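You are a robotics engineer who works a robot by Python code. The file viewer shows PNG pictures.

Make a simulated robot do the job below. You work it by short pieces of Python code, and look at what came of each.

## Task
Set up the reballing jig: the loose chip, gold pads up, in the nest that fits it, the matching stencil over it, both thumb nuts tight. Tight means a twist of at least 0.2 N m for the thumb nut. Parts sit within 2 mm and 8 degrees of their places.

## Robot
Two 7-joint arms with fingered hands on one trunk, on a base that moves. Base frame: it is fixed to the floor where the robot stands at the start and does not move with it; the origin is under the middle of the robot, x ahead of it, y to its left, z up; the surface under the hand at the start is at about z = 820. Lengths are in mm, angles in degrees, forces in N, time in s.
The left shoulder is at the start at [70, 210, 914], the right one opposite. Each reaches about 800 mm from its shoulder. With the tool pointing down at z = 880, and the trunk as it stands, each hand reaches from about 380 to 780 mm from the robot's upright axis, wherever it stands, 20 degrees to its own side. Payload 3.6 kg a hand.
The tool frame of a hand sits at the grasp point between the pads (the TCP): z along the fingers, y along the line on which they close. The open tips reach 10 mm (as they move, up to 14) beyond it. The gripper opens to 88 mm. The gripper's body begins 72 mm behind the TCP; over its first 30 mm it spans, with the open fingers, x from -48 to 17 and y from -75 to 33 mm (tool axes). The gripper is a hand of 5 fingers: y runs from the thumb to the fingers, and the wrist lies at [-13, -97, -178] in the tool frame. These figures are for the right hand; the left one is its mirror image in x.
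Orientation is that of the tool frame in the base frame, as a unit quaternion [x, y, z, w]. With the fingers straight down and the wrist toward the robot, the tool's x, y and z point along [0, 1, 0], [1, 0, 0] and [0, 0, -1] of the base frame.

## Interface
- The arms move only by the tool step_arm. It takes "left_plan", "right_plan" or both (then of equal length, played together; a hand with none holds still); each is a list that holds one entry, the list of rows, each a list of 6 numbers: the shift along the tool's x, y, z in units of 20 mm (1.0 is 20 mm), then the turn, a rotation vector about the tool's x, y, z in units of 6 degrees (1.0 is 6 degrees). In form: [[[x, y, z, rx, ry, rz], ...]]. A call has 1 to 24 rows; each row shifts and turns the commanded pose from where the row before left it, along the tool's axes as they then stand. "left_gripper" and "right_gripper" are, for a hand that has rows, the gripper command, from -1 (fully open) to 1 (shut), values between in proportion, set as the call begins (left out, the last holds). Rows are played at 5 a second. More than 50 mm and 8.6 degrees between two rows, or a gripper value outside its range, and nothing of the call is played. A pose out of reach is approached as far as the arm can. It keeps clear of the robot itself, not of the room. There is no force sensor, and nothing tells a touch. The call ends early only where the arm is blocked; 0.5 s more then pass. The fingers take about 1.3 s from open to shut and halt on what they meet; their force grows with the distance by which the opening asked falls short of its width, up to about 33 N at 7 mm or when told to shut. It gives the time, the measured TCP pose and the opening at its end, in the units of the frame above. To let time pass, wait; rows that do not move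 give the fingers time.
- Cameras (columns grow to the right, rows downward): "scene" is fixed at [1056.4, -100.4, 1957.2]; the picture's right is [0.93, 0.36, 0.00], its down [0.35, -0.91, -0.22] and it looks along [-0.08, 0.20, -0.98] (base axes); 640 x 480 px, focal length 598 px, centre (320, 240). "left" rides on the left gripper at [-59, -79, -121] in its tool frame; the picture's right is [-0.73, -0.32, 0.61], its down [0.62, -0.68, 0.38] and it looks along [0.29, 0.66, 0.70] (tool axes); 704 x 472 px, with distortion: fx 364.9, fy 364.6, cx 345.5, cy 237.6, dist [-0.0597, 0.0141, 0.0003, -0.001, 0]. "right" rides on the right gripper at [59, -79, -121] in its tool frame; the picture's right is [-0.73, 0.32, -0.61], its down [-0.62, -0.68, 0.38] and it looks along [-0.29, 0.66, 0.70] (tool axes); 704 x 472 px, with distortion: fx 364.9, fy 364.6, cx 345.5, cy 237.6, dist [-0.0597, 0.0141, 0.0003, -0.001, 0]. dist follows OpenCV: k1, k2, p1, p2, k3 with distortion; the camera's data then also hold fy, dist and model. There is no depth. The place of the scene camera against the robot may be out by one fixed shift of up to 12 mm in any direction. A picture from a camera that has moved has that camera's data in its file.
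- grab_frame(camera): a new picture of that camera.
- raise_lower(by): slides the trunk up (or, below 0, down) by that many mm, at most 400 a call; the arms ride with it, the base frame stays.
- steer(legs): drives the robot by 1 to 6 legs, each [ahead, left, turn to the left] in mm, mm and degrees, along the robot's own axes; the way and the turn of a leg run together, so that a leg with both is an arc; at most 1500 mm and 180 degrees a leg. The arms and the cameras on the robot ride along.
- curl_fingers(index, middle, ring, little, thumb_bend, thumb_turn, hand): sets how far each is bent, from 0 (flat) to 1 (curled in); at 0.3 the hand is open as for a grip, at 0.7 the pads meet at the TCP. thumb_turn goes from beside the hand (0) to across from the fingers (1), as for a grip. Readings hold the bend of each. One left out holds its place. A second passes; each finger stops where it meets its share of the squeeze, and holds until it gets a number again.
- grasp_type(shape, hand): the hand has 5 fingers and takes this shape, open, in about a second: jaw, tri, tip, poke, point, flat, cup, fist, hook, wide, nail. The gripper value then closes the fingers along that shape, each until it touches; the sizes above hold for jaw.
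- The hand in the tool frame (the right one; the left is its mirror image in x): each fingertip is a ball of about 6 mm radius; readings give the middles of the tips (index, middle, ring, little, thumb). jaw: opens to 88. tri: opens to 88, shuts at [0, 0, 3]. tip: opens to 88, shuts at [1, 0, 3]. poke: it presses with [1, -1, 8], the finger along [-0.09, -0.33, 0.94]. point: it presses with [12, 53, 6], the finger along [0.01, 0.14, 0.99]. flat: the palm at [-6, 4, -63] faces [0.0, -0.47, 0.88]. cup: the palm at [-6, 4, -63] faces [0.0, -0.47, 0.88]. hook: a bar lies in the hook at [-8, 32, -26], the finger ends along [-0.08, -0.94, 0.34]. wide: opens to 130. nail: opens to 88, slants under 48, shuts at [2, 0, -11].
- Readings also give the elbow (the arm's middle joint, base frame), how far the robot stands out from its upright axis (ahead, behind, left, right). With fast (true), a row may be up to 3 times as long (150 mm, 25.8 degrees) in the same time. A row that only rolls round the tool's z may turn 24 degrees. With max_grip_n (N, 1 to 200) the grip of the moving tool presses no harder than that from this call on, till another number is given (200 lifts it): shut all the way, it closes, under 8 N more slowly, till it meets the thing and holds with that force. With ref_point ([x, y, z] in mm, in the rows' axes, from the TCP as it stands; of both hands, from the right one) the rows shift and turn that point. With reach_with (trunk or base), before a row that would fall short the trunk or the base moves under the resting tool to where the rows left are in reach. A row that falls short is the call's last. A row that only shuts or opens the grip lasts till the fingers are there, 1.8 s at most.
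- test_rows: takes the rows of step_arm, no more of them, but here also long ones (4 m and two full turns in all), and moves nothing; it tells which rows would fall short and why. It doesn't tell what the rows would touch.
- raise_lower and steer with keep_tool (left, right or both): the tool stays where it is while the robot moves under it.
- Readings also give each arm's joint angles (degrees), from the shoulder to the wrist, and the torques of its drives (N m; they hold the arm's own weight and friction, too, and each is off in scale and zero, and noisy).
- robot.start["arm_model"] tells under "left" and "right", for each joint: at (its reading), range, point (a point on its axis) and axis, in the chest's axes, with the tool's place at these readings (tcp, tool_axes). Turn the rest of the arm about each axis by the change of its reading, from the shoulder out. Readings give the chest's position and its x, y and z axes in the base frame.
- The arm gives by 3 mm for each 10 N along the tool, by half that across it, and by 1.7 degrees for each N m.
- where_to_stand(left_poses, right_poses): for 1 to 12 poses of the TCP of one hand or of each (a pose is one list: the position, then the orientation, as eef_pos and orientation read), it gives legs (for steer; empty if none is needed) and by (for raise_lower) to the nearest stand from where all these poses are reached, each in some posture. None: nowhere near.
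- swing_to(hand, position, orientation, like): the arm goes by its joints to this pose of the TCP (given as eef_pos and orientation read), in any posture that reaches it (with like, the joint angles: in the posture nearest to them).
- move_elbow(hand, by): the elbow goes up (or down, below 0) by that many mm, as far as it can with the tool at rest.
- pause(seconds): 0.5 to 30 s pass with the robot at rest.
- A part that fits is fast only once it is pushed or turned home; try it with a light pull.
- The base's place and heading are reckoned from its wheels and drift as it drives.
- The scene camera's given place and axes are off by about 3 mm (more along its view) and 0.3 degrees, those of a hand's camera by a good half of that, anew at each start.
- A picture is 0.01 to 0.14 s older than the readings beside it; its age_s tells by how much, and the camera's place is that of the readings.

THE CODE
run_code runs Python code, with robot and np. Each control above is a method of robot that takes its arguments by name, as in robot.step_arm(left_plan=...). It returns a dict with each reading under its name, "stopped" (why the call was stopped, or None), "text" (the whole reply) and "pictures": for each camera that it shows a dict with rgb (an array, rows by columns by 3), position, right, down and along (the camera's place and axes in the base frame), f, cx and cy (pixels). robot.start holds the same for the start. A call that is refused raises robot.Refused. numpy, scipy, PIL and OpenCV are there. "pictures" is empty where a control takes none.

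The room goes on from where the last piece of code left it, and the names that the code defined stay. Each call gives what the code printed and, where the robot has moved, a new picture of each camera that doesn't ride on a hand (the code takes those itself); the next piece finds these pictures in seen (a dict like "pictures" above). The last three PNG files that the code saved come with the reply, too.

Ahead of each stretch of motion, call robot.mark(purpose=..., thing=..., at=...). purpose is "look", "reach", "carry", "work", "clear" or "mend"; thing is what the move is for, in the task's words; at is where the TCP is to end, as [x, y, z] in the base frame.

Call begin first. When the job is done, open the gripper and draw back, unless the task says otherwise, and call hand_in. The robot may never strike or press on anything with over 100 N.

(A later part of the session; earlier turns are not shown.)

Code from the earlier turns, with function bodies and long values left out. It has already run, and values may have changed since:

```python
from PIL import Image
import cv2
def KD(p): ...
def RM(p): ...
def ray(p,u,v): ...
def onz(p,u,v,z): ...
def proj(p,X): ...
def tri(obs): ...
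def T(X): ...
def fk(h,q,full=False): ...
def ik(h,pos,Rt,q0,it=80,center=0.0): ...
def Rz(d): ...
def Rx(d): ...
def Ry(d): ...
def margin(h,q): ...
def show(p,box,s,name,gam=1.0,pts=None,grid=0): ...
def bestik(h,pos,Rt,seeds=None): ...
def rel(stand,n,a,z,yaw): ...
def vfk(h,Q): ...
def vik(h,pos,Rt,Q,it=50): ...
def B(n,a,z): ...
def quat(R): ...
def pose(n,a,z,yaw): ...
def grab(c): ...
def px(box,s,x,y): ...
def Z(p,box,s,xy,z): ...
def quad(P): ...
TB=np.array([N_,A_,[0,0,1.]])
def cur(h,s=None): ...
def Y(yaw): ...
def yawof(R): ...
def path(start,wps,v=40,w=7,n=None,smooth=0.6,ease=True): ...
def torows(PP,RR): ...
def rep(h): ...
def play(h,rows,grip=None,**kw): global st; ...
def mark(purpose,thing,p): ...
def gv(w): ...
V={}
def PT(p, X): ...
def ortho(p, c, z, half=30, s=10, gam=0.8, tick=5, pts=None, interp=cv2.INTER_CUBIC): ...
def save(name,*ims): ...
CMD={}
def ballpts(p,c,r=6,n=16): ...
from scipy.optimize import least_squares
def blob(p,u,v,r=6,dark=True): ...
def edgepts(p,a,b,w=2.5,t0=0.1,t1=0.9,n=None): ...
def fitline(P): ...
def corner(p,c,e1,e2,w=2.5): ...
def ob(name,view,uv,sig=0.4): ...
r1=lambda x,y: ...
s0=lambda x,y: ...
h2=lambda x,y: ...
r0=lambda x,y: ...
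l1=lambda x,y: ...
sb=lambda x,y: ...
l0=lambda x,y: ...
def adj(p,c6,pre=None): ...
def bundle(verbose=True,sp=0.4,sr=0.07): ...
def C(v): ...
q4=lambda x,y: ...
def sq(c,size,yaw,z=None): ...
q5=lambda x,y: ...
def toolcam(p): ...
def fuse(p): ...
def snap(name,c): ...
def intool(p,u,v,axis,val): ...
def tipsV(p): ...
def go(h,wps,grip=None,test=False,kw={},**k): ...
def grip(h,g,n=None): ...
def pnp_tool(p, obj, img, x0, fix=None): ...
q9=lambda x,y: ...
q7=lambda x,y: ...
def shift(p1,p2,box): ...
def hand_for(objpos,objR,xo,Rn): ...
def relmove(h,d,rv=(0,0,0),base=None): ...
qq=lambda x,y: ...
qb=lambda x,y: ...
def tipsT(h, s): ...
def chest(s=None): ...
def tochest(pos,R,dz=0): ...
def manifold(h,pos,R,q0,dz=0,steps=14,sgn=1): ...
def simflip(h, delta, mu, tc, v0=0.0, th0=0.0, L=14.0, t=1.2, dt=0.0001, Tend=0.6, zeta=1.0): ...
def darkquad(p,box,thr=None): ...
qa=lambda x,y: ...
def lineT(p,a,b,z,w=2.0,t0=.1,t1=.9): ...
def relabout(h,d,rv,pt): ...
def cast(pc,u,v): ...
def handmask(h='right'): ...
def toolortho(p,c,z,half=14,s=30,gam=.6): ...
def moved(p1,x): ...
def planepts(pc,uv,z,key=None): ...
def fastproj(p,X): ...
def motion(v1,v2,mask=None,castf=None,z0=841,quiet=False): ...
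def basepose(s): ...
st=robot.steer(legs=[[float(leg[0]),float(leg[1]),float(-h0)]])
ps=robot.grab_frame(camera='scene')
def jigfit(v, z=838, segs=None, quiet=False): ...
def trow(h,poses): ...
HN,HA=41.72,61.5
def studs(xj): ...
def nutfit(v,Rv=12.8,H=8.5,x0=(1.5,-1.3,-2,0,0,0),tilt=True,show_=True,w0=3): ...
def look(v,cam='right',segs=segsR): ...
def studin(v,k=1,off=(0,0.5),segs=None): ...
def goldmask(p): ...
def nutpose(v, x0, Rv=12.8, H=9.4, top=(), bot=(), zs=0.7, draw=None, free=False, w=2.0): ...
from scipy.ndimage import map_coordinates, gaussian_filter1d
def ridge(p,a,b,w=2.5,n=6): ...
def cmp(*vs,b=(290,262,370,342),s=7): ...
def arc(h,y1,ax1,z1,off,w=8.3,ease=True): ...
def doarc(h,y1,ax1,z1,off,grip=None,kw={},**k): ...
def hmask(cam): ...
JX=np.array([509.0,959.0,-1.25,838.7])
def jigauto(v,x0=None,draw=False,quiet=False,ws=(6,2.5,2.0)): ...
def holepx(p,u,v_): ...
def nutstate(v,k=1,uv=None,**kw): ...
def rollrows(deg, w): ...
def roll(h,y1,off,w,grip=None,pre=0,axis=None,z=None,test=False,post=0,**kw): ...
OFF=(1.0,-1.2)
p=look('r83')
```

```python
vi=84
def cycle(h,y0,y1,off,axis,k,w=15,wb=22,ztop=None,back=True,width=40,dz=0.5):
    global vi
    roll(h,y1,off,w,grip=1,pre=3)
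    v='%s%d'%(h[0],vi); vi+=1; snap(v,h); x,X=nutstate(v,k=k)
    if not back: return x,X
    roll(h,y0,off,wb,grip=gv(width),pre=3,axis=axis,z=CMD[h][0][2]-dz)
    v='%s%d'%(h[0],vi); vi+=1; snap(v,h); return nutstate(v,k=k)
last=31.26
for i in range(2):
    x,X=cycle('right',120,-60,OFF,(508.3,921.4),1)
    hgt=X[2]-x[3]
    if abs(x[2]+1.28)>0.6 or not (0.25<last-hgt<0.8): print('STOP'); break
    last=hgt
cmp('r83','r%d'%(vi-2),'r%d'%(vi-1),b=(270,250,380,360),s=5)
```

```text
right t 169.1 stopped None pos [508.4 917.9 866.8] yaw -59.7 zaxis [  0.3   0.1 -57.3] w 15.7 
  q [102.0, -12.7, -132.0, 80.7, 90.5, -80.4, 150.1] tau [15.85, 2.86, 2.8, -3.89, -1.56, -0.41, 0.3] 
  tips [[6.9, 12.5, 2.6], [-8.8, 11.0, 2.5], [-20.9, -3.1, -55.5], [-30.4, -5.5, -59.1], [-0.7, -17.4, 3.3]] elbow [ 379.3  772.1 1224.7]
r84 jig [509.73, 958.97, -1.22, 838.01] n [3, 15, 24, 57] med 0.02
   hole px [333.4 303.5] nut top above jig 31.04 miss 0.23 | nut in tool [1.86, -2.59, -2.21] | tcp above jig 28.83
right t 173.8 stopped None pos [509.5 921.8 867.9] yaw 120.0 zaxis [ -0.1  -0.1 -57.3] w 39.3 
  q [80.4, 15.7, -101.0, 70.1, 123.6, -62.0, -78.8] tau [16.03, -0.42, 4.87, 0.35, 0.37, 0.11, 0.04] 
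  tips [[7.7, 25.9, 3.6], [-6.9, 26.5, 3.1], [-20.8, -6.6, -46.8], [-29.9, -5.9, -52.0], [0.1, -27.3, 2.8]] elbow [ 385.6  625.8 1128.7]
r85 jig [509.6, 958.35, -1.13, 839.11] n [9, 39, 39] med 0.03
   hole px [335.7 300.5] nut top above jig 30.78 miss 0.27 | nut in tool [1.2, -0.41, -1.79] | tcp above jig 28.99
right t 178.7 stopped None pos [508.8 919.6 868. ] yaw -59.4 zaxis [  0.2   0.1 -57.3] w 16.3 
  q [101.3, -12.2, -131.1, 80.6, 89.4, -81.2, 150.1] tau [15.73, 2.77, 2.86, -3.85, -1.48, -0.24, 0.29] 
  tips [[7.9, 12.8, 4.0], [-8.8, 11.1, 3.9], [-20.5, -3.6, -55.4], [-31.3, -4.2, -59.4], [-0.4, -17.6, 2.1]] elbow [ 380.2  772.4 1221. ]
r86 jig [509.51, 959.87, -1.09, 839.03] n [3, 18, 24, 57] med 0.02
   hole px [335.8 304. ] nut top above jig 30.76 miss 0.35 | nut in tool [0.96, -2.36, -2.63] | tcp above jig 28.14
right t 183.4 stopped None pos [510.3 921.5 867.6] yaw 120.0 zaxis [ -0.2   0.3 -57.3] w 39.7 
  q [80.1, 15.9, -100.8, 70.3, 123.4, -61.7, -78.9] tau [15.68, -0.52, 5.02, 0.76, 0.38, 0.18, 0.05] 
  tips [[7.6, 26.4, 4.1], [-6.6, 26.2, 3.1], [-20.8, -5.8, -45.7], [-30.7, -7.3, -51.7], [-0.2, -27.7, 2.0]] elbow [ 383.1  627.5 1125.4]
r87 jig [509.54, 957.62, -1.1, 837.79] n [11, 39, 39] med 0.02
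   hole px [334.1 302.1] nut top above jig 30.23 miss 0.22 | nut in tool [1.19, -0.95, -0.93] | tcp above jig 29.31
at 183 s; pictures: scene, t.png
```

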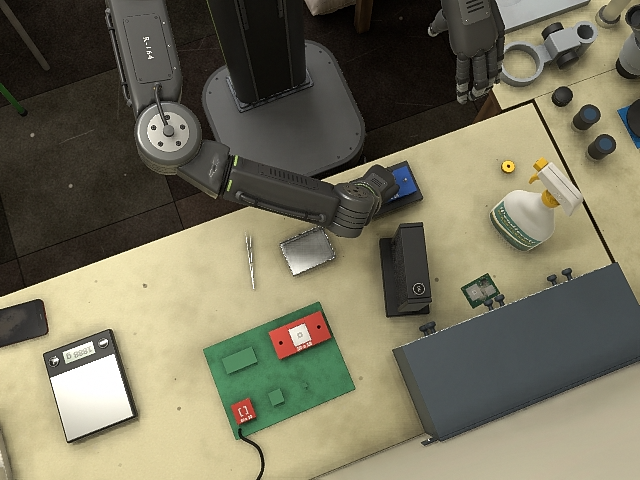

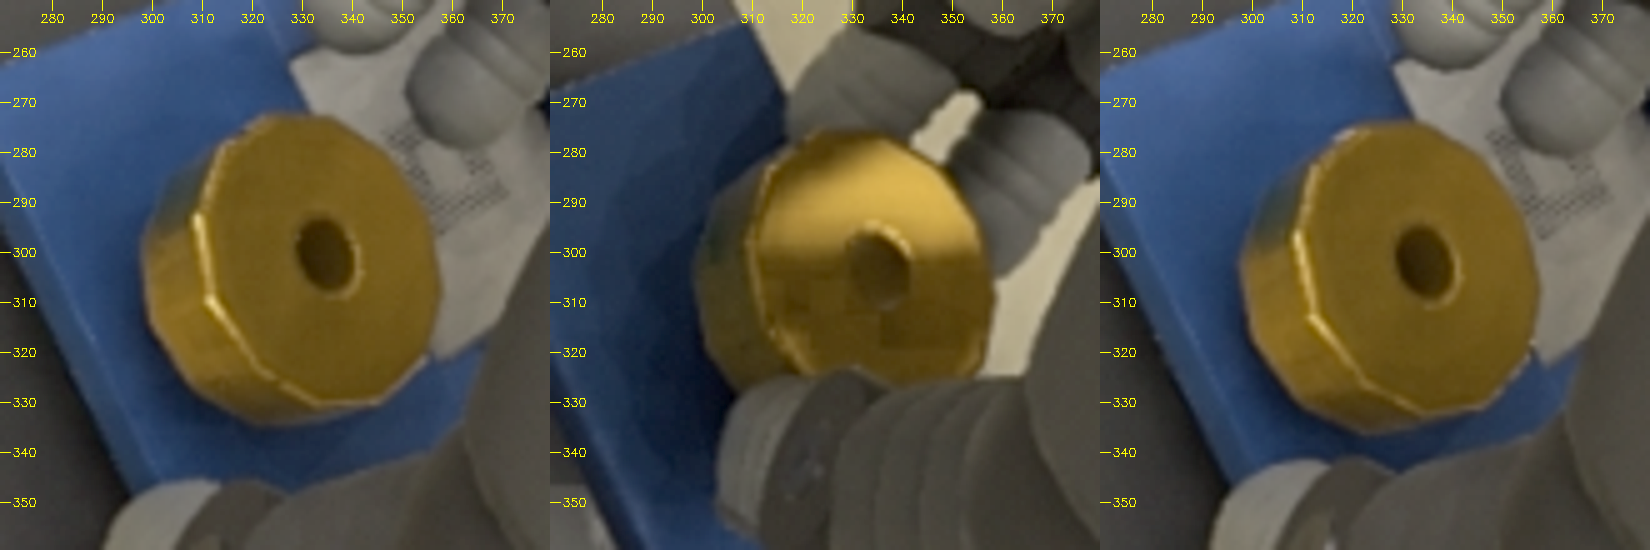

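```python
import io,contextlib
def quietly(f,*a,**k):
    s=io.StringIO()
    with contextlib.redirect_stdout(s): r=f(*a,**k)
    for l in s.getvalue().split('\n'):
        if l.strip() and not l.startswith('  tips'): print(l)
    return r
last=30.23
for i in range(4):
    x,X=quietly(cycle,'right',126,-50,OFF,(508.0,921.9),1)
    hgt=X[2]-x[3]
    if abs(x[2]+1.2)>0.6 or not (0.25<last-hgt<0.8) or st['stopped']: print('STOP'); break
    last=hgt
cmp('r87','r%d'%(vi-2),'r%d'%(vi-1),b=(270,250,380,360),s=5)
```

```text
right t 187.7 stopped None pos [509.8 918.7 867.2] yaw -49.6 zaxis [  0.4  -0.2 -57.3] w 15.6 
  q [100.4, -8.6, -128.6, 85.8, 80.5, -80.8, 145.8] tau [16.01, 2.22, 3.05, -3.23, -1.17, -0.55, 0.23] 
r88 jig [509.49, 959.73, -1.19, 838.06] n [27, 30, 57] med 0.02
   hole px [332.8 304.9] nut top above jig 30.31 miss 0.35 | nut in tool [1.76, -3.19, -1.99] | tcp above jig 28.35
right t 192.5 stopped None pos [509.  923.2 865.3] yaw 126.0 zaxis [ -0.1  -0.1 -57.3] w 40.0 
  q [79.0, 13.6, -98.9, 66.5, 122.7, -67.2, -84.4] tau [15.93, -0.13, 4.72, 0.4, 0.38, 0.02, -0.03] 
r89 jig [509.08, 958.62, -0.91, 837.83] n [15, 30, 38] med 0.04
   hole px [334.1 302.9] nut top above jig 29.75 miss 0.30 | nut in tool [1.34, -1.66, -1.51] | tcp above jig 28.23
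right t 197.2 stopped None pos [509.3 919.6 866.3] yaw -49.4 zaxis [  0.2  -0.1 -57.3] w 18.0 
  q [99.7, -8.5, -128.2, 85.7, 79.8, -81.2, 145.8] tau [15.86, 1.44, 4.38, -2.93, -1.14, -0.37, 0.22] 
r90 jig [509.65, 959.25, -1.2, 838.5] n [27, 33, 57] med 0.02
   hole px [333.4 302.9] nut top above jig 29.88 miss 0.22 | nut in tool [1.87, -2.2, -1.96] | tcp above jig 27.92
right t 202.1 stopped None pos [508.8 921.7 865. ] yaw 126.1 zaxis [ -0.4   0.4 -57.3] w 40.6 
  q [80.3, 13.8, -101.2, 66.7, 125.5, -66.2, -85.5] tau [15.84, -0.48, 4.84, 0.43, 0.42, 0.11, 0.03] 
r91 jig [509.67, 958.75, -0.91, 838.18] n [12, 30, 37] med 0.04
   hole px [337.7 302.2] nut top above jig 29.34 miss 0.29 | nut in tool [0.27, -0.76, -2.22] | tcp above jig 27.13
right t 207.2 stopped None pos [510.  919.5 865.2] yaw -50.2 zaxis [ -0.   -0.2 -57.3] w 17.4 
  q [100.4, -9.2, -128.8, 85.1, 81.5, -80.7, 145.8] tau [14.8, 1.97, 2.79, -1.88, -0.25, -0.93, 0.04] 
r92 jig [509.46, 959.01, -1.11, 838.57] n [27, 30, 57] med 0.02
   hole px [337.5 305.3] nut top above jig 29.25 miss 0.43 | nut in tool [-0.21, -2.05, -2.25] | tcp above jig 27.01
right t 212.2 stopped None pos [509.3 922.3 864.3] yaw 126.2 zaxis [ -0.4  -0.1 -57.3] w 38.7 
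  q [80.3, 13.5, -101.0, 66.4, 125.2, -66.7, -85.4] tau [16.0, -0.68, 4.93, 0.22, 0.39, 0.1, 0.04] 
r93 jig [509.66, 957.78, -1.02, 838.11] n [15, 30, 38] med 0.04
   hole px [335.1 302.6] nut top above jig 28.87 miss 0.29 | nut in tool [0.93, -1.2, -1.42] | tcp above jig 27.45
right t 216.8 stopped None pos [509.5 919.9 863.7] yaw -49.8 zaxis [  0.3  -0.2 -57.3] w 17.7 
  q [99.1, -8.9, -128.4, 84.7, 79.7, -81.1, 145.7] tau [15.78, 1.71, 3.68, -3.23, -1.32, -0.46, 0.19] 
r94 jig [509.18, 959.83, -1.05, 838.31] n [27, 33, 57] med 0.02
   hole px [336.9 304. ] nut top above jig 28.84 miss 0.32 | nut in tool [0.43, -1.96, -2.56] | tcp above jig 26.29
right t 221.9 stopped None pos [508.8 921.6 865.6] yaw 126.1 zaxis [ -0.4  -0.1 -57.3] w 39.9 
  q [80.0, 13.3, -101.3, 66.0, 125.1, -66.4, -85.6] tau [16.03, -0.28, 4.85, 0.68, 0.41, 0.01, 0.02] 
r95 jig [509.25, 958.36, -1.09, 839.28] n [12, 30, 37] med 0.04
   hole px [336.2 302.4] nut top above jig 28.46 miss 0.28 | nut in tool [0.67, -1.02, -1.79] | tcp above jig 26.67
at 222 s; pictures: scene, t.png
```

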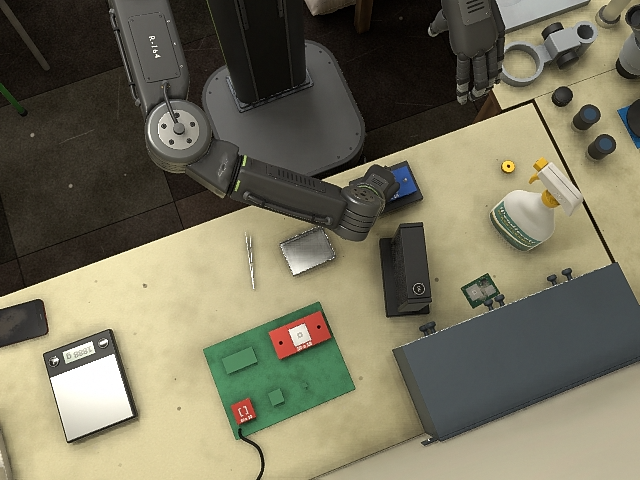

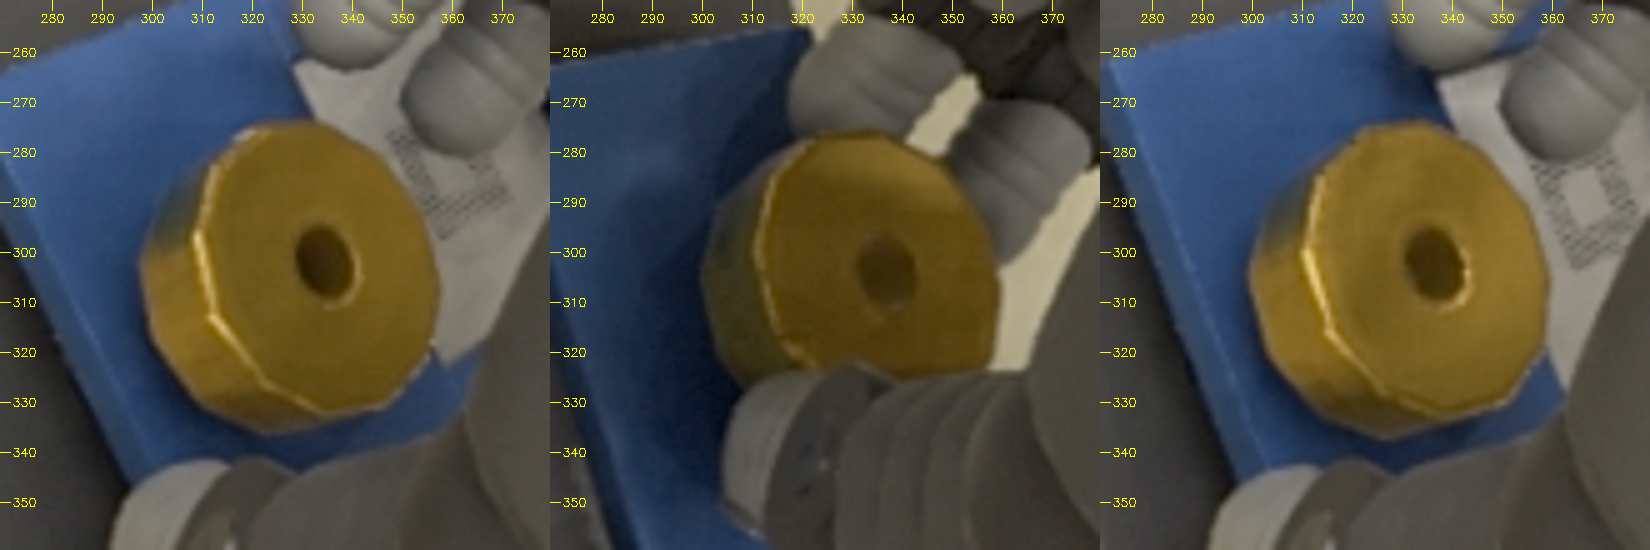

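```python
ims=[]
for v in ('r82','r86','r94'):
    x=jigauto(v,quiet=True); pc=C(v); Q=Rz(x[2])[:2,:2]
    row=[]
    for loc,dz in (((83,-46),-18),((108,20),-18),((20,-140),-18)):
        c=x[:2]+Q@np.array(loc,float); row.append(ortho(pc,c,x[3]+dz,half=18,s=10,gam=.6,tick=0,pts=[c]))
    ims.append(np.hstack(row))
Image.fromarray(np.vstack(ims)).save('o.png')
s1=ps['pictures']['scene']; s2=robot.grab_frame(camera='scene')['pictures']['scene']
print(shift(s1,s2,(408,195,430,210)),shift(s1,s2,(403,155,425,170)))
save('s.png',*[show(q,(340,150,440,230),7,None,.7) for q in (s1,s2)])
```

```text
([-1.340000033378601, 1.149999976158142], 0.977) ([-0.05000000074505806, -0.019999999552965164], 0.996)
at 222 s; pictures: o.png, s.png
```

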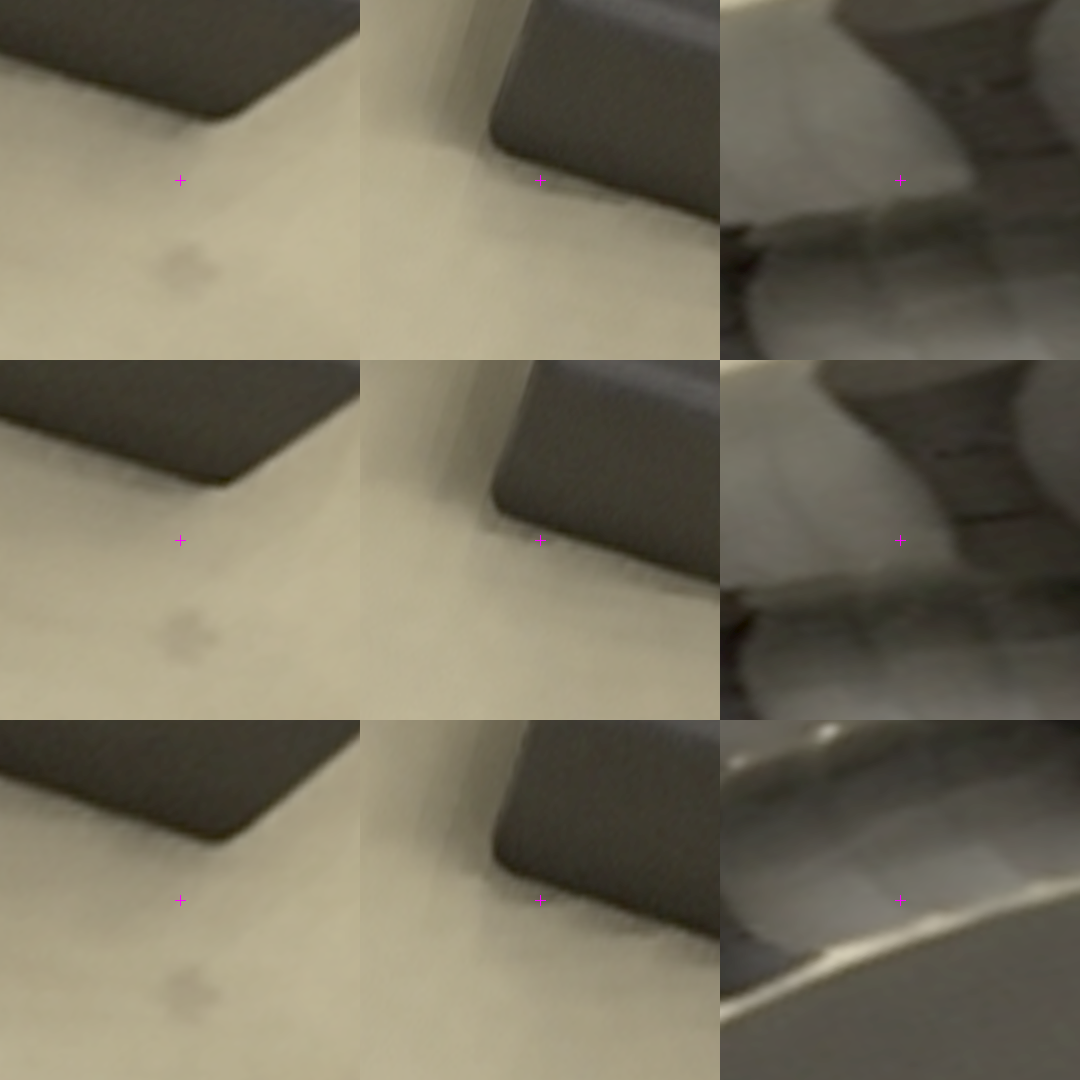

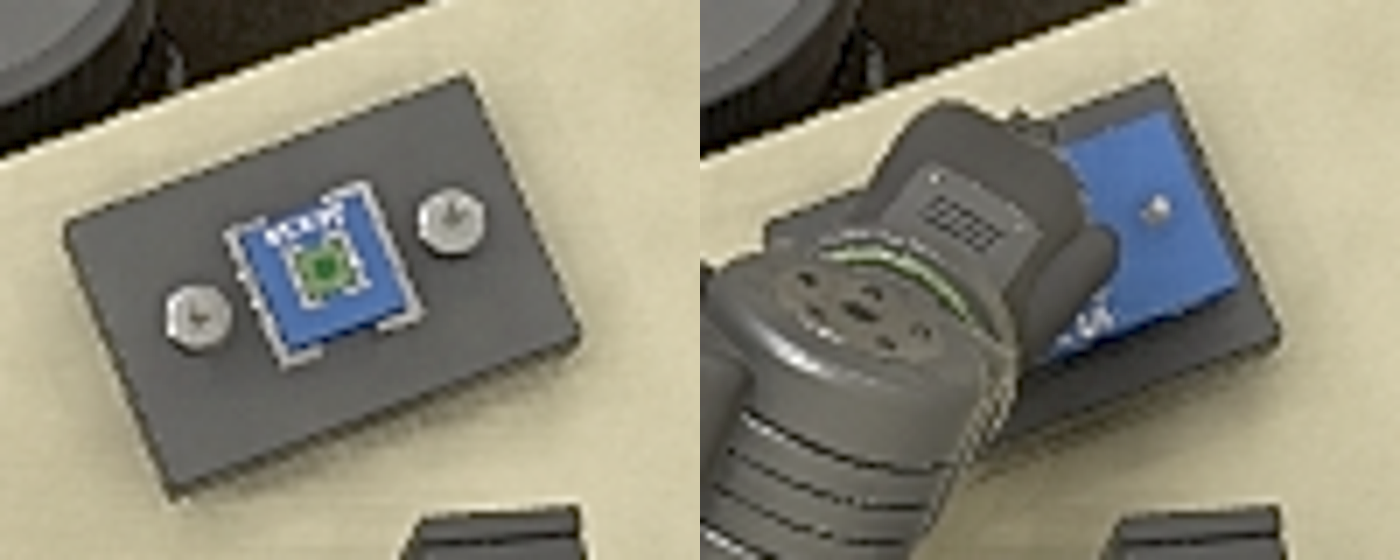

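```python
pos,Rt,P,Ax=fk('right',st['right_joint angles'],True)
for j in (4,5,6): print('j',j+1,'axis in tool',(Rt.T@Ax[j]).round(2),'moment arm',(Rt.T@np.cross(Ax[j],pos-P[j])).round(0))
def nutangle(v,Xn=None,k=1):
    # 12-fold phase of the nut's top outline / bevel highlight about its axis, in the table frame (deg mod 30)
    p=V[v]; pc=C(p); x,X=Xn; pp,R=p['tcp']
    th=np.radians(np.arange(0,360,1.5)); rr=np.arange(10.5,14.6,0.1)
    Q=X+np.stack([np.outer(np.cos(th),rr),np.outer(np.sin(th),rr),np.zeros((len(th),len(rr)))],-1)
    uv=PT(pc,Q.reshape(-1,3)); im=p['rgb'].astype(float)
    I=np.stack([map_coordinates(im[...,c],[uv[:,1],uv[:,0]],order=3).reshape(len(th),-1) for c in range(3)],-1)
    G=np.linalg.norm(gaussian_filter1d(I,2,axis=1,order=1),axis=2)
    best=[]
    for ph in np.arange(0,30,0.5):
        d=(np.degrees(th)-ph)%30-15; sc=[]
        for r0 in (12.2,12.4,12.6):
            r=r0/np.cos(np.radians(d)); sc.append(np.array([np.interp(a,rr,g) for a,g in zip(r,G/(G.mean(1,keepdims=True)+.3))]).mean())
        best.append(max(sc))
    best=np.array(best); i=best.argmax(); ph=i*0.5
    print('   nut phase table %.1f  rel hand %.1f  (contrast %.3f)'%(ph,(ph-yawof(R))%30,best.max()-best.min())); return ph
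def seg(h,y1,off,k,grip=None,pre=0,w=15,**kw):
    global vi
    quietly(roll,h,y1,off,w,grip=grip,pre=pre,**kw)
    v='%s%d'%(h[0],vi); vi+=1; snap(v,h); r=nutstate(v,k=k); nutangle(v,r); print('   yaw rel jig %.2f'%(yawof(V[v]['tcp'][1])-r[0][2])); return r
for v in ('r80','r81','r82','r83','r87','r94','r95'): nutangle(v,nutstate(v,quiet=True))
```

```text
j 5 axis in tool [-0.9  0.3  0.3] moment arm [ 26. 166. -92.]
j 6 axis in tool [-0.1 -0.8  0.6] moment arm [-200.   21.    3.]
j 7 axis in tool [0.  0.6 0.8] moment arm [30. 10. -8.]
   hole px [334.8 302.7] nut top above jig 31.76 miss 0.25 | nut in tool [1.16, -1.5, -1.68] | tcp above jig 30.07
   nut phase table 17.5  rel hand 17.7  (contrast 0.214)
   hole px [335.  301.6] nut top above jig 31.88 miss 0.09 | nut in tool [1.94, -1.92, -3.04] | tcp above jig 28.83
   nut phase table 18.0  rel hand 17.9  (contrast 0.145)
   hole px [335.3 301.9] nut top above jig 31.38 miss 0.50 | nut in tool [1.41, -1.46, -2.34] | tcp above jig 29.04
   nut phase table 24.5  rel hand 24.3  (contrast 0.069)
   hole px [334.4 300.4] nut top above jig 31.26 miss 0.26 | nut in tool [1.69, -0.63, -1.53] | tcp above jig 29.73
   nut phase table 21.5  rel hand 21.6  (contrast 0.311)
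   hole px [334.1 302.1] nut top above jig 30.23 miss 0.22 | nut in tool [1.19, -0.95, -0.93] | tcp above jig 29.31
   nut phase table 26.0  rel hand 26.1  (contrast 0.376)
   hole px [336.9 304. ] nut top above jig 28.84 miss 0.32 | nut in tool [0.43, -1.96, -2.56] | tcp above jig 26.29
   nut phase table 8.5  rel hand 28.2  (contrast 0.082)
   hole px [336.2 302.4] nut top above jig 28.46 miss 0.28 | nut in tool [0.67, -1.02, -1.79] | tcp above jig 26.67
   nut phase table 8.0  rel hand 1.9  (contrast 0.342)
at 222 s; pictures: none, as the robot has not moved
```

```python
r=seg('right',36,OFF,1,grip=1,pre=4,max_grip_n=8)
if abs(r[0][2]+1.15)<0.8 and abs(st['right_joint torques'][6])<0.25:
    r=seg('right',-44,OFF,1)
cmp('r95','r%d'%(vi-2),'r%d'%(vi-1),b=(270,250,380,360),s=5)
```

```text
right t 225.9 stopped None pos [510.2 920.4 863.9] yaw 36.0 zaxis [ -0.1   0.  -57.3] w 16.8 
  q [89.5, 22.1, -114.9, 104.7, 44.3, -46.2, 70.5] tau [14.1, -0.41, 6.75, -0.08, -0.5, 0.44, 0.09] 
r96 jig [508.98, 957.96, -1.0, 838.01] n [6, 12, 55] med 0.10
   hole px [334.4 301.7] nut top above jig 28.49 miss 0.01 | nut in tool [1.86, -1.68, -2.37] | tcp above jig 26.12
   nut phase table 11.5  rel hand 5.5  (contrast 0.289)
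   yaw rel jig 37.02
right t 227.7 stopped None pos [508.8 919.5 864.8] yaw -43.8 zaxis [  0.    0.  -57.3] w 16.2 
  q [99.1, -6.3, -126.6, 88.5, 75.2, -80.9, 142.6] tau [15.73, 1.1, 4.32, -2.45, -0.88, -0.31, 0.2] 
r97 jig [509.47, 959.69, -1.13, 838.59] n [33, 42, 57] med 0.02
   hole px [334.5 301.2] nut top above jig 28.31 miss 0.16 | nut in tool [1.64, -1.1, -1.88] | tcp above jig 26.43
   nut phase table 22.0  rel hand 5.8  (contrast 0.154)
   yaw rel jig -42.71
at 228 s; pictures: scene, t.png
```

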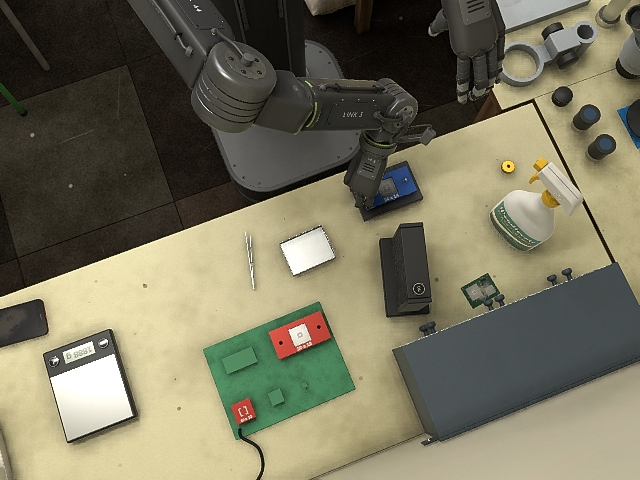

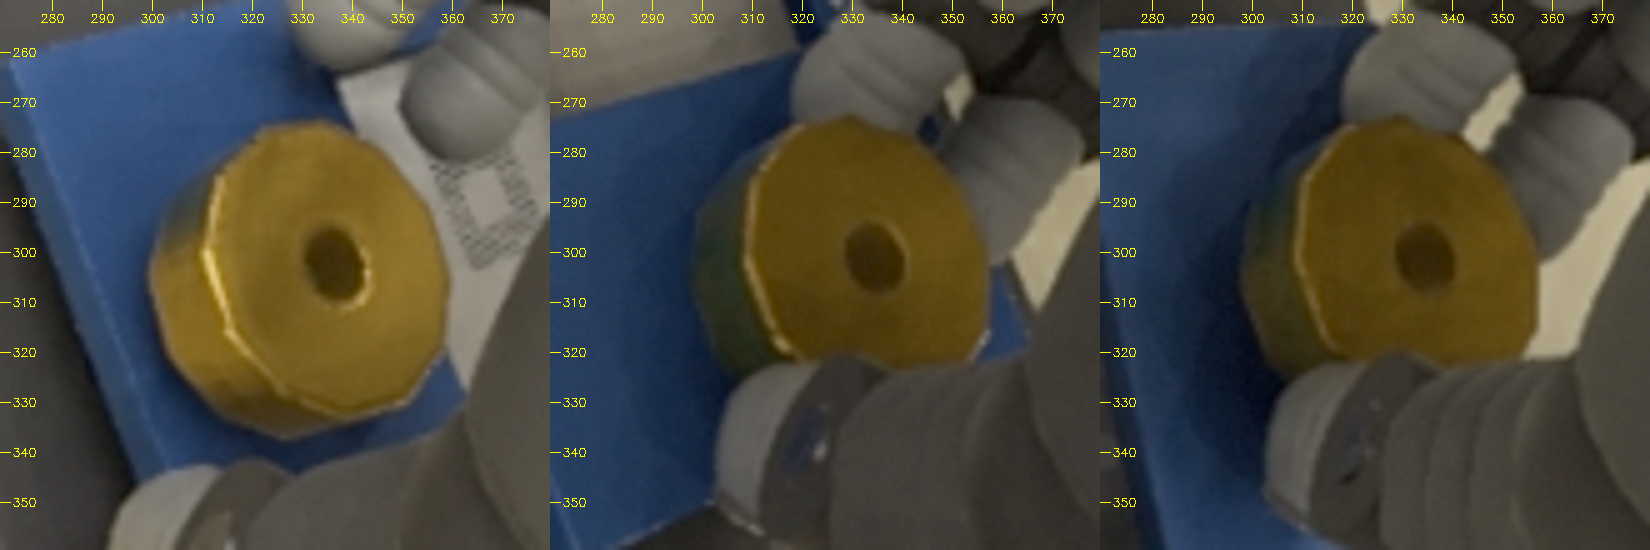

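```python
def stroke(h,y0,ym,y1,off,axis,k,dz=0.5,pre=4):
    global vi
    r=seg(h,y0,off,k,grip=gv(40),pre=3,w=22,axis=axis,z=CMD[h][0][2]-dz); ph0=(nutangle('%s%d'%(h[0],vi-1),r)-y0)%30
    r=seg(h,ym,off,k,grip=1,pre=pre); ph=(nutangle('%s%d'%(h[0],vi-1),r)-ym)%30; d=(ph-ph0+15)%30-15
    if abs(r[0][2]+1.15)>0.8 or not(-3<d<5.5) or abs(st[h+'_joint torques'][6])>0.2: print('BITE? first part',d); return False
    r=seg(h,y1,off,k); ph2=(nutangle('%s%d'%(h[0],vi-1),r)-y1)%30; d=(ph2-ph+15)%30-15
    if abs(r[0][2]+1.15)>0.8 or abs(d)>3 or abs(st[h+'_joint torques'][6])>0.33: print('BITE? second part',d); return False
    return True
ok=stroke('right',126,36,-44,OFF,(508.0,921.9),1)
cmp('r%d'%(vi-3),'r%d'%(vi-2),'r%d'%(vi-1),b=(270,250,380,360),s=5)
```

```text
right t 232.9 stopped None pos [510.1 922.4 865.4] yaw 126.3 zaxis [ -0.2   0.2 -57.3] w 38.7 
  q [91.4, 8.9, -122.5, 66.1, -31.3, 57.7, 84.0] tau [15.52, 0.21, 4.6, -1.14, 0.48, 0.06, -0.02] 
r98 jig [509.69, 958.5, -0.89, 838.43] n [12, 30, 36] med 0.03
   hole px [334.3 301.4] nut top above jig 27.90 miss 0.22 | nut in tool [1.51, -1.02, -1.49] | tcp above jig 26.42
   nut phase table 23.0  rel hand 16.7  (contrast 0.405)
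   yaw rel jig 127.17
   nut phase table 23.0  rel hand 16.7  (contrast 0.405)
right t 237.8 stopped None pos [510.4 920.  864.2] yaw 36.2 zaxis [ -0.3  -0.1 -57.3] w 17.4 
  q [103.8, 12.4, -133.8, 104.4, 41.0, -33.7, 91.2] tau [15.28, 0.92, 5.75, -0.97, -0.42, 0.17, 0.11] 
r99 jig [507.77, 958.5, -1.0, 838.67] n [6, 12, 54] med 0.10
   hole px [334.1 300.5] nut top above jig 27.99 miss 0.12 | nut in tool [2.29, -1.46, -2.59] | tcp above jig 25.39
   nut phase table 23.5  rel hand 17.3  (contrast 0.180)
   yaw rel jig 37.16
   nut phase table 23.5  rel hand 17.3  (contrast 0.180)
right t 239.8 stopped None pos [508.5 918.7 864.3] yaw -43.8 zaxis [ -0.    0.2 -57.3] w 14.7 
  q [99.0, -6.1, -126.5, 88.6, 74.9, -80.9, 142.6] tau [15.51, 0.75, 5.21, -2.56, -1.03, -0.23, 0.32] 
r100 jig [509.62, 959.54, -1.2, 838.37] n [33, 42, 57] med 0.02
   hole px [332.6 302. ] nut top above jig 27.98 miss 0.27 | nut in tool [2.13, -1.74, -1.48] | tcp above jig 26.49
   nut phase table 29.0  rel hand 12.8  (contrast 0.151)
   yaw rel jig -42.60
   nut phase table 29.0  rel hand 12.8  (contrast 0.151)
BITE? second part -4.5
at 240 s; pictures: scene, t.png
```

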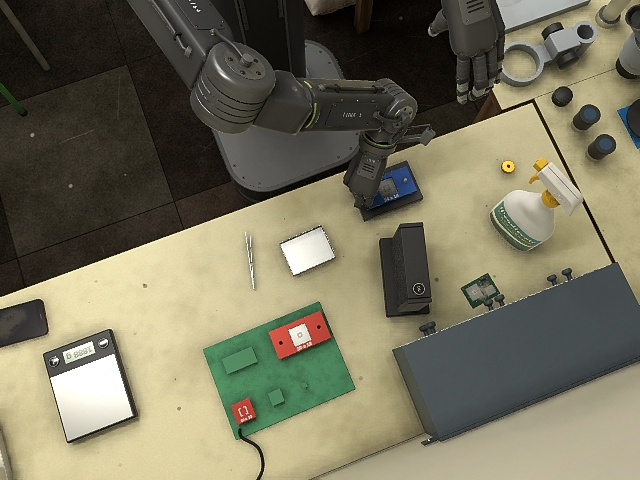

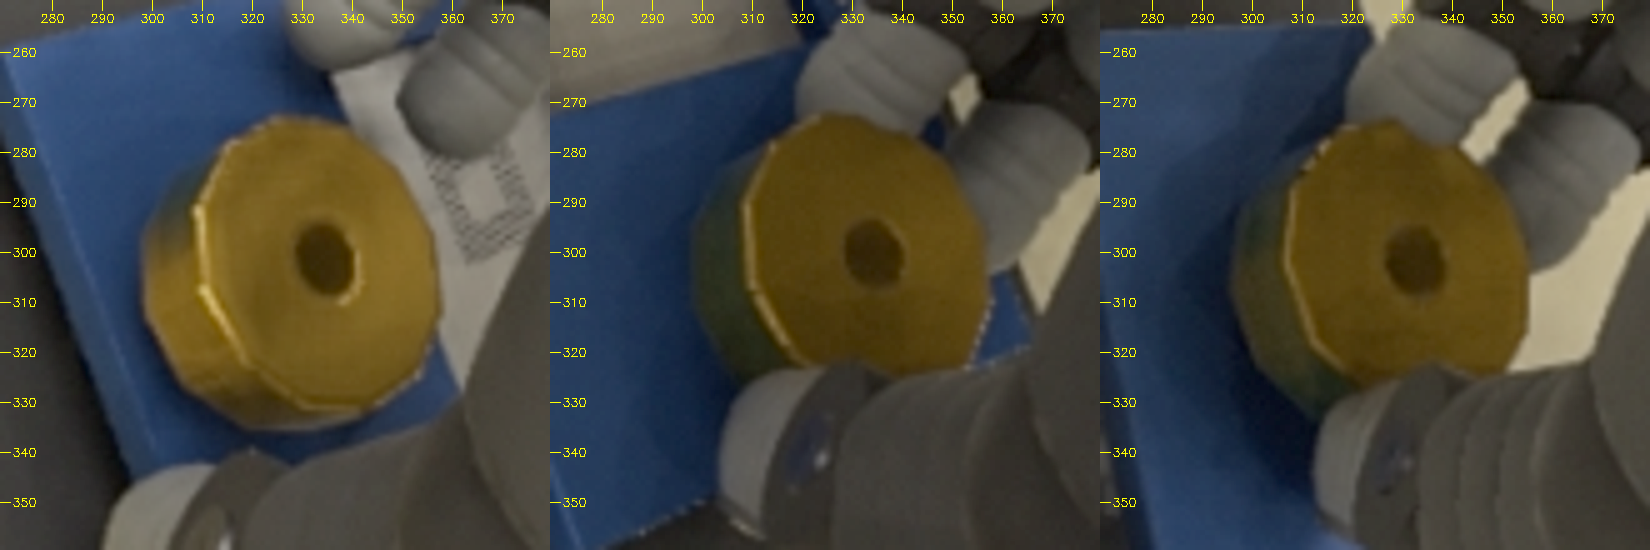

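```python
print(st['text'])
for v in ('r97','r99','r100'):
    s=V[v]['st']; print(v,s['right_fingertips'],[ (k,s[k]) for k in s if 'bend' in k or 'finger' in k and 'tips' not in k])
Image.fromarray(V['r100']['rgb']).save('r.png')
save('t.png',toolortho(V['r97'],(0,-4),-1.5,half=28,s=12),toolortho(V['r100'],(0,-4),-1.5,half=28,s=12))
```

```text
time: 239.8
left_eef_pos: [1074.5, 313.9, 1259.4]
left_orientation: [0.933, 0.359, 0.0, -0.001]
left_gripper_width: 87.8
left_shape: jaw
left_bend: [0.3, 0.3, 0.3, 0.3, 0.3, 0.97]
left_fingertips: [[-5.3, 48.9, 1.5], [9.5, 50.5, 2.9], [22.5, 49.9, -0.6], [35.6, 48.3, -16.0], [-0.7, -49.9, 1.1]]
left_joint angles: [142.9, 38.1, -105.8, 106.6, 100.3, -81.0, 66.0]
left_joint torques: [10.33, -2.79, 3.76, -3.03, -0.57, 0.17, -0.03]
left_elbow: [1108.9, 670.0, 1385.5]
right_eef_pos: [1022.2, 240.2, 864.3]
right_orientation: [1.0, -0.014, 0.001, -0.001]
right_gripper_width: 14.7
right_shape: tri
right_bend: [0.63, 0.64, 1.0, 1.0, 0.65, 1.0]
right_fingertips: [[7.2, 14.3, 2.7], [-8.1, 12.8, 3.1], [-21.2, -3.4, -55.4], [-31.7, -4.9, -58.8], [-5.5, -15.6, 2.3]]
right_joint angles: [99.0, -6.1, -126.5, 88.6, 74.9, -80.9, 142.6]
right_joint torques: [15.51, 0.75, 5.21, -2.56, -1.03, -0.23, 0.32]
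right_elbow: [809.1, 209.3, 1216.7]
right joints allow a turn about the tool's z of: [40.0, -110.0]
trunk travel left (down, up): [-720.0, 220.0]
robot x, y, heading: [675.5, 590.2, -47.7]
stands out: [536.0, 267.0, 447.0, 269.0]
chest position: [677.5, 585.9, 1183.2]
chest axes: [[0.671, -0.7415, -0.0027], [0.7415, 0.671, -0.0004], [0.0021, -0.0017, 1.0]]
r97 [[8.1, 14.1, 3.6], [-7.0, 13.3, 3.5], [-21.0, -2.7, -55.0], [-30.8, -5.2, -59.4], [-1.6, -17.0, 3.3]] [('left_bend', [0.3, 0.3, 0.3, 0.3, 0.3, 0.97]), ('right_bend', [0.63, 0.64, 1.0, 1.0, 0.64, 1.0])]
r99 [[7.2, 14.3, 2.7], [-8.1, 12.8, 3.1], [-21.5, -5.0, -55.3], [-31.7, -4.9, -58.8], [-1.7, -15.9, 3.2]] [('left_bend', [0.3, 0.3, 0.3, 0.3, 0.3, 0.97]), ('right_bend', [0.63, 0.64, 1.0, 1.0, 0.61, 1.0])]
r100 [[7.2, 14.3, 2.7], [-8.1, 12.8, 3.1], [-21.2, -3.4, -55.4], [-31.7, -4.9, -58.8], [-5.5, -15.6, 2.3]] [('left_bend', [0.3, 0.3, 0.3, 0.3, 0.3, 0.97]), ('right_bend', [0.63, 0.64, 1.0, 1.0, 0.65, 1.0])]
at 240 s; pictures: r.png, t.png
```

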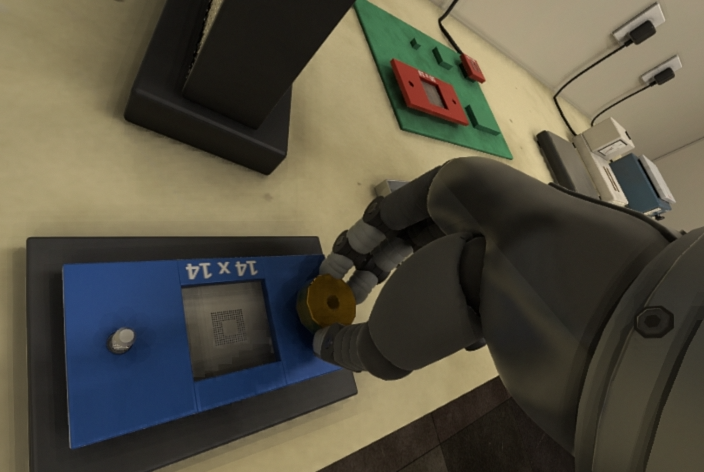

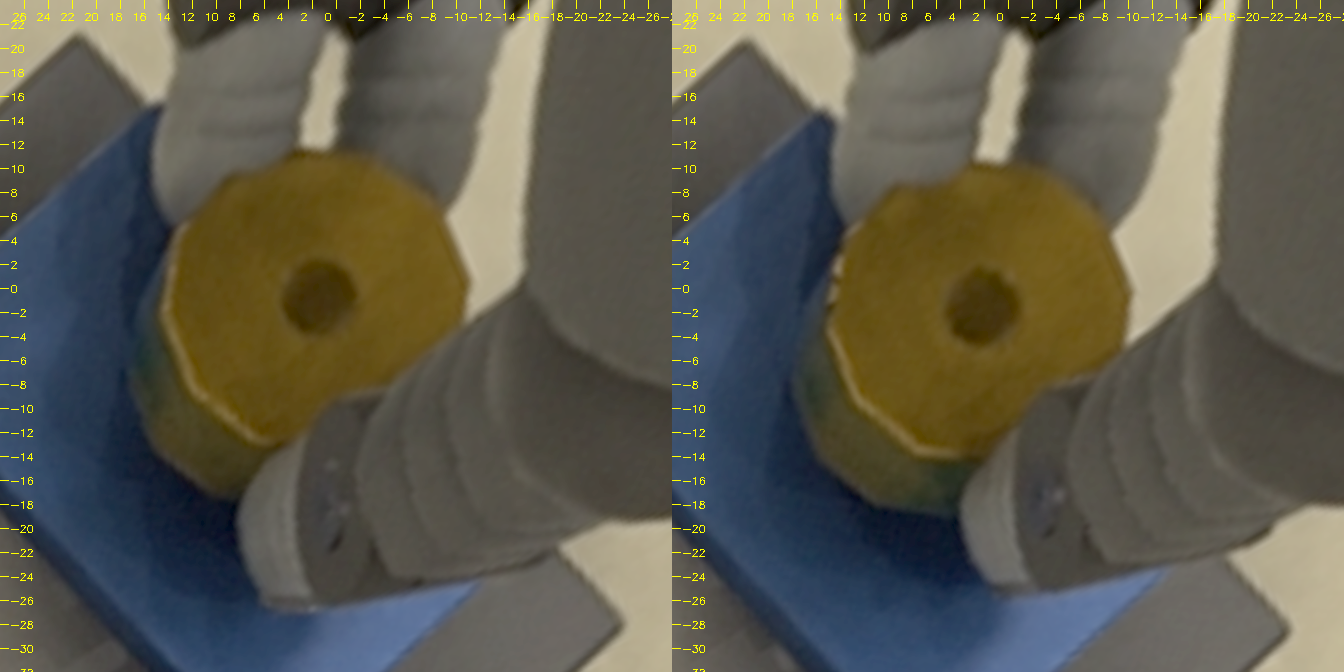

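```python
def taus(h,n=4):
    global st
    o=[]
    for i in range(n):
        st=robot.pause(seconds=0.5); o.append(st[h+'_joint torques'])
    o=np.array(o); print('tau mean',o.mean(0).round(3).tolist(),'sd',o.std(0,ddof=1).round(3).tolist()); return o
t100=taus('right',3); print(t100.tolist())
```

```text
tau mean [16.007, 1.003, 5.35, -2.44, -1.043, -0.13, 0.303] sd [0.164, 0.178, 0.017, 0.072, 0.006, 0.02, 0.023]
[[15.82, 0.8, 5.34, -2.38, -1.05, -0.15, 0.29], [16.07, 1.08, 5.37, -2.42, -1.04, -0.11, 0.29], [16.13, 1.13, 5.34, -2.52, -1.04, -0.13, 0.33]]
at 241 s; pictures: scene
```

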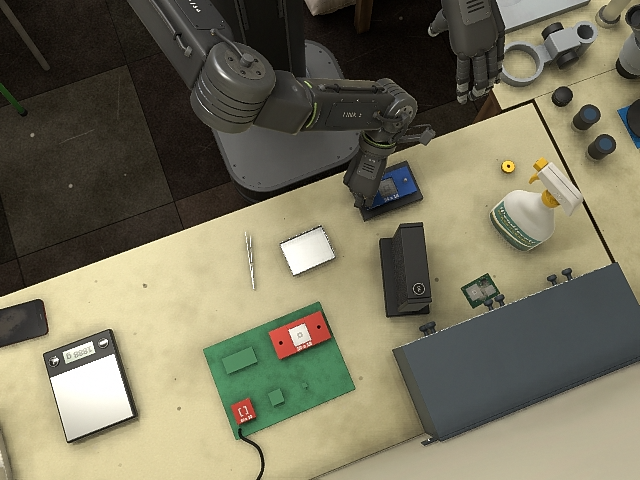

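```python
def wrench(h,s,dt,pt=(1,-1.2,2.5)):
    pos,Rt,P,Ax=fk(h,s[h+'_joint angles'],True); c=pos+Rt@np.array(pt)
    J=np.array([np.r_[Rt.T@np.cross(Ax[j],c-P[j])/1000,Rt.T@Ax[j]] for j in range(7)])
    sd=np.array([.3,.3,.25,.2,.06,.06,.03]); pr=np.array([15,15,15,.12,.1,2.])
    A=np.vstack([J/sd[:,None],np.diag(1/pr)]); b=np.r_[np.array(dt)/sd,np.zeros(6)]
    w=np.linalg.lstsq(A,b,rcond=None)[0]; c_=np.sqrt(np.diag(np.linalg.inv(A.T@A)))
    print('   wrench by hand: F',w[:3].round(1).tolist(),'T',w[3:].round(3).tolist(),'sd Tz %.3f'%c_[5],'resid',((J@w-dt)/sd).round(1).tolist()); return w
s100=st
quietly(play,'right',[[0]*6]*3,gv(40)); b100=np.array(st['right_joint torques'])
wrench('right',s100,np.vstack([t100,[V['r100']['st']['right_joint torques']]]).mean(0)-b100)
v='r%d'%vi; vi+=1; snap(v,'right'); r=nutstate(v); nutangle(v,r); print('   yaw rel jig %.2f'%(yawof(V[v]['tcp'][1])-r[0][2]))
r=seg('right',44,OFF,1,pre=1,w=22,axis=(508.2,921.7),z=CMD['right'][0][2]-0.3)
cmp('r100','r%d'%(vi-2),'r%d'%(vi-1),b=(270,250,380,360),s=5)
```

```text
right t 243.9 stopped None pos [510.4 919.  864.8] yaw -43.9 zaxis [  0.2   0.  -57.3] w 39.5 
  q [98.9, -6.1, -126.5, 88.4, 74.9, -80.9, 142.7] tau [13.51, 0.82, 3.83, -1.34, -0.36, -0.43, 0.02] 
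   wrench by hand: F [3.8, -0.1, -3.3] T [0.063, 0.038, 0.144] sd Tz 0.059 resid [-0.6, -0.8, 0.2, -0.7, -0.0, -0.4, -0.1]
r101 jig [510.32, 959.13, -1.1, 839.04] n [33, 39, 57] med 0.02
   hole px [334.4 303.5] nut top above jig 28.16 miss 0.15 | nut in tool [1.29, -2.07, -1.87] | tcp above jig 26.29
   nut phase table 23.5  rel hand 7.4  (contrast 0.220)
   yaw rel jig -42.82
right t 246.4 stopped None pos [511.  921.3 863.7] yaw 43.8 zaxis [  0.1  -0.3 -57.3] w 39.7 
  q [99.5, 16.7, -128.8, 103.0, 44.7, -31.4, 74.9] tau [13.34, 0.19, 5.19, -0.55, -0.2, 0.14, 0.04] 
r102 jig [507.73, 958.63, -1.0, 838.68] n [6, 12, 54] med 0.09
   hole px [334.9 302.2] nut top above jig 27.99 miss 0.10 | nut in tool [1.87, -2.2, -3.04] | tcp above jig 24.96
   nut phase table 23.0  rel hand 9.2  (contrast 0.328)
   yaw rel jig 44.81
at 246 s; pictures: scene, t.png
```

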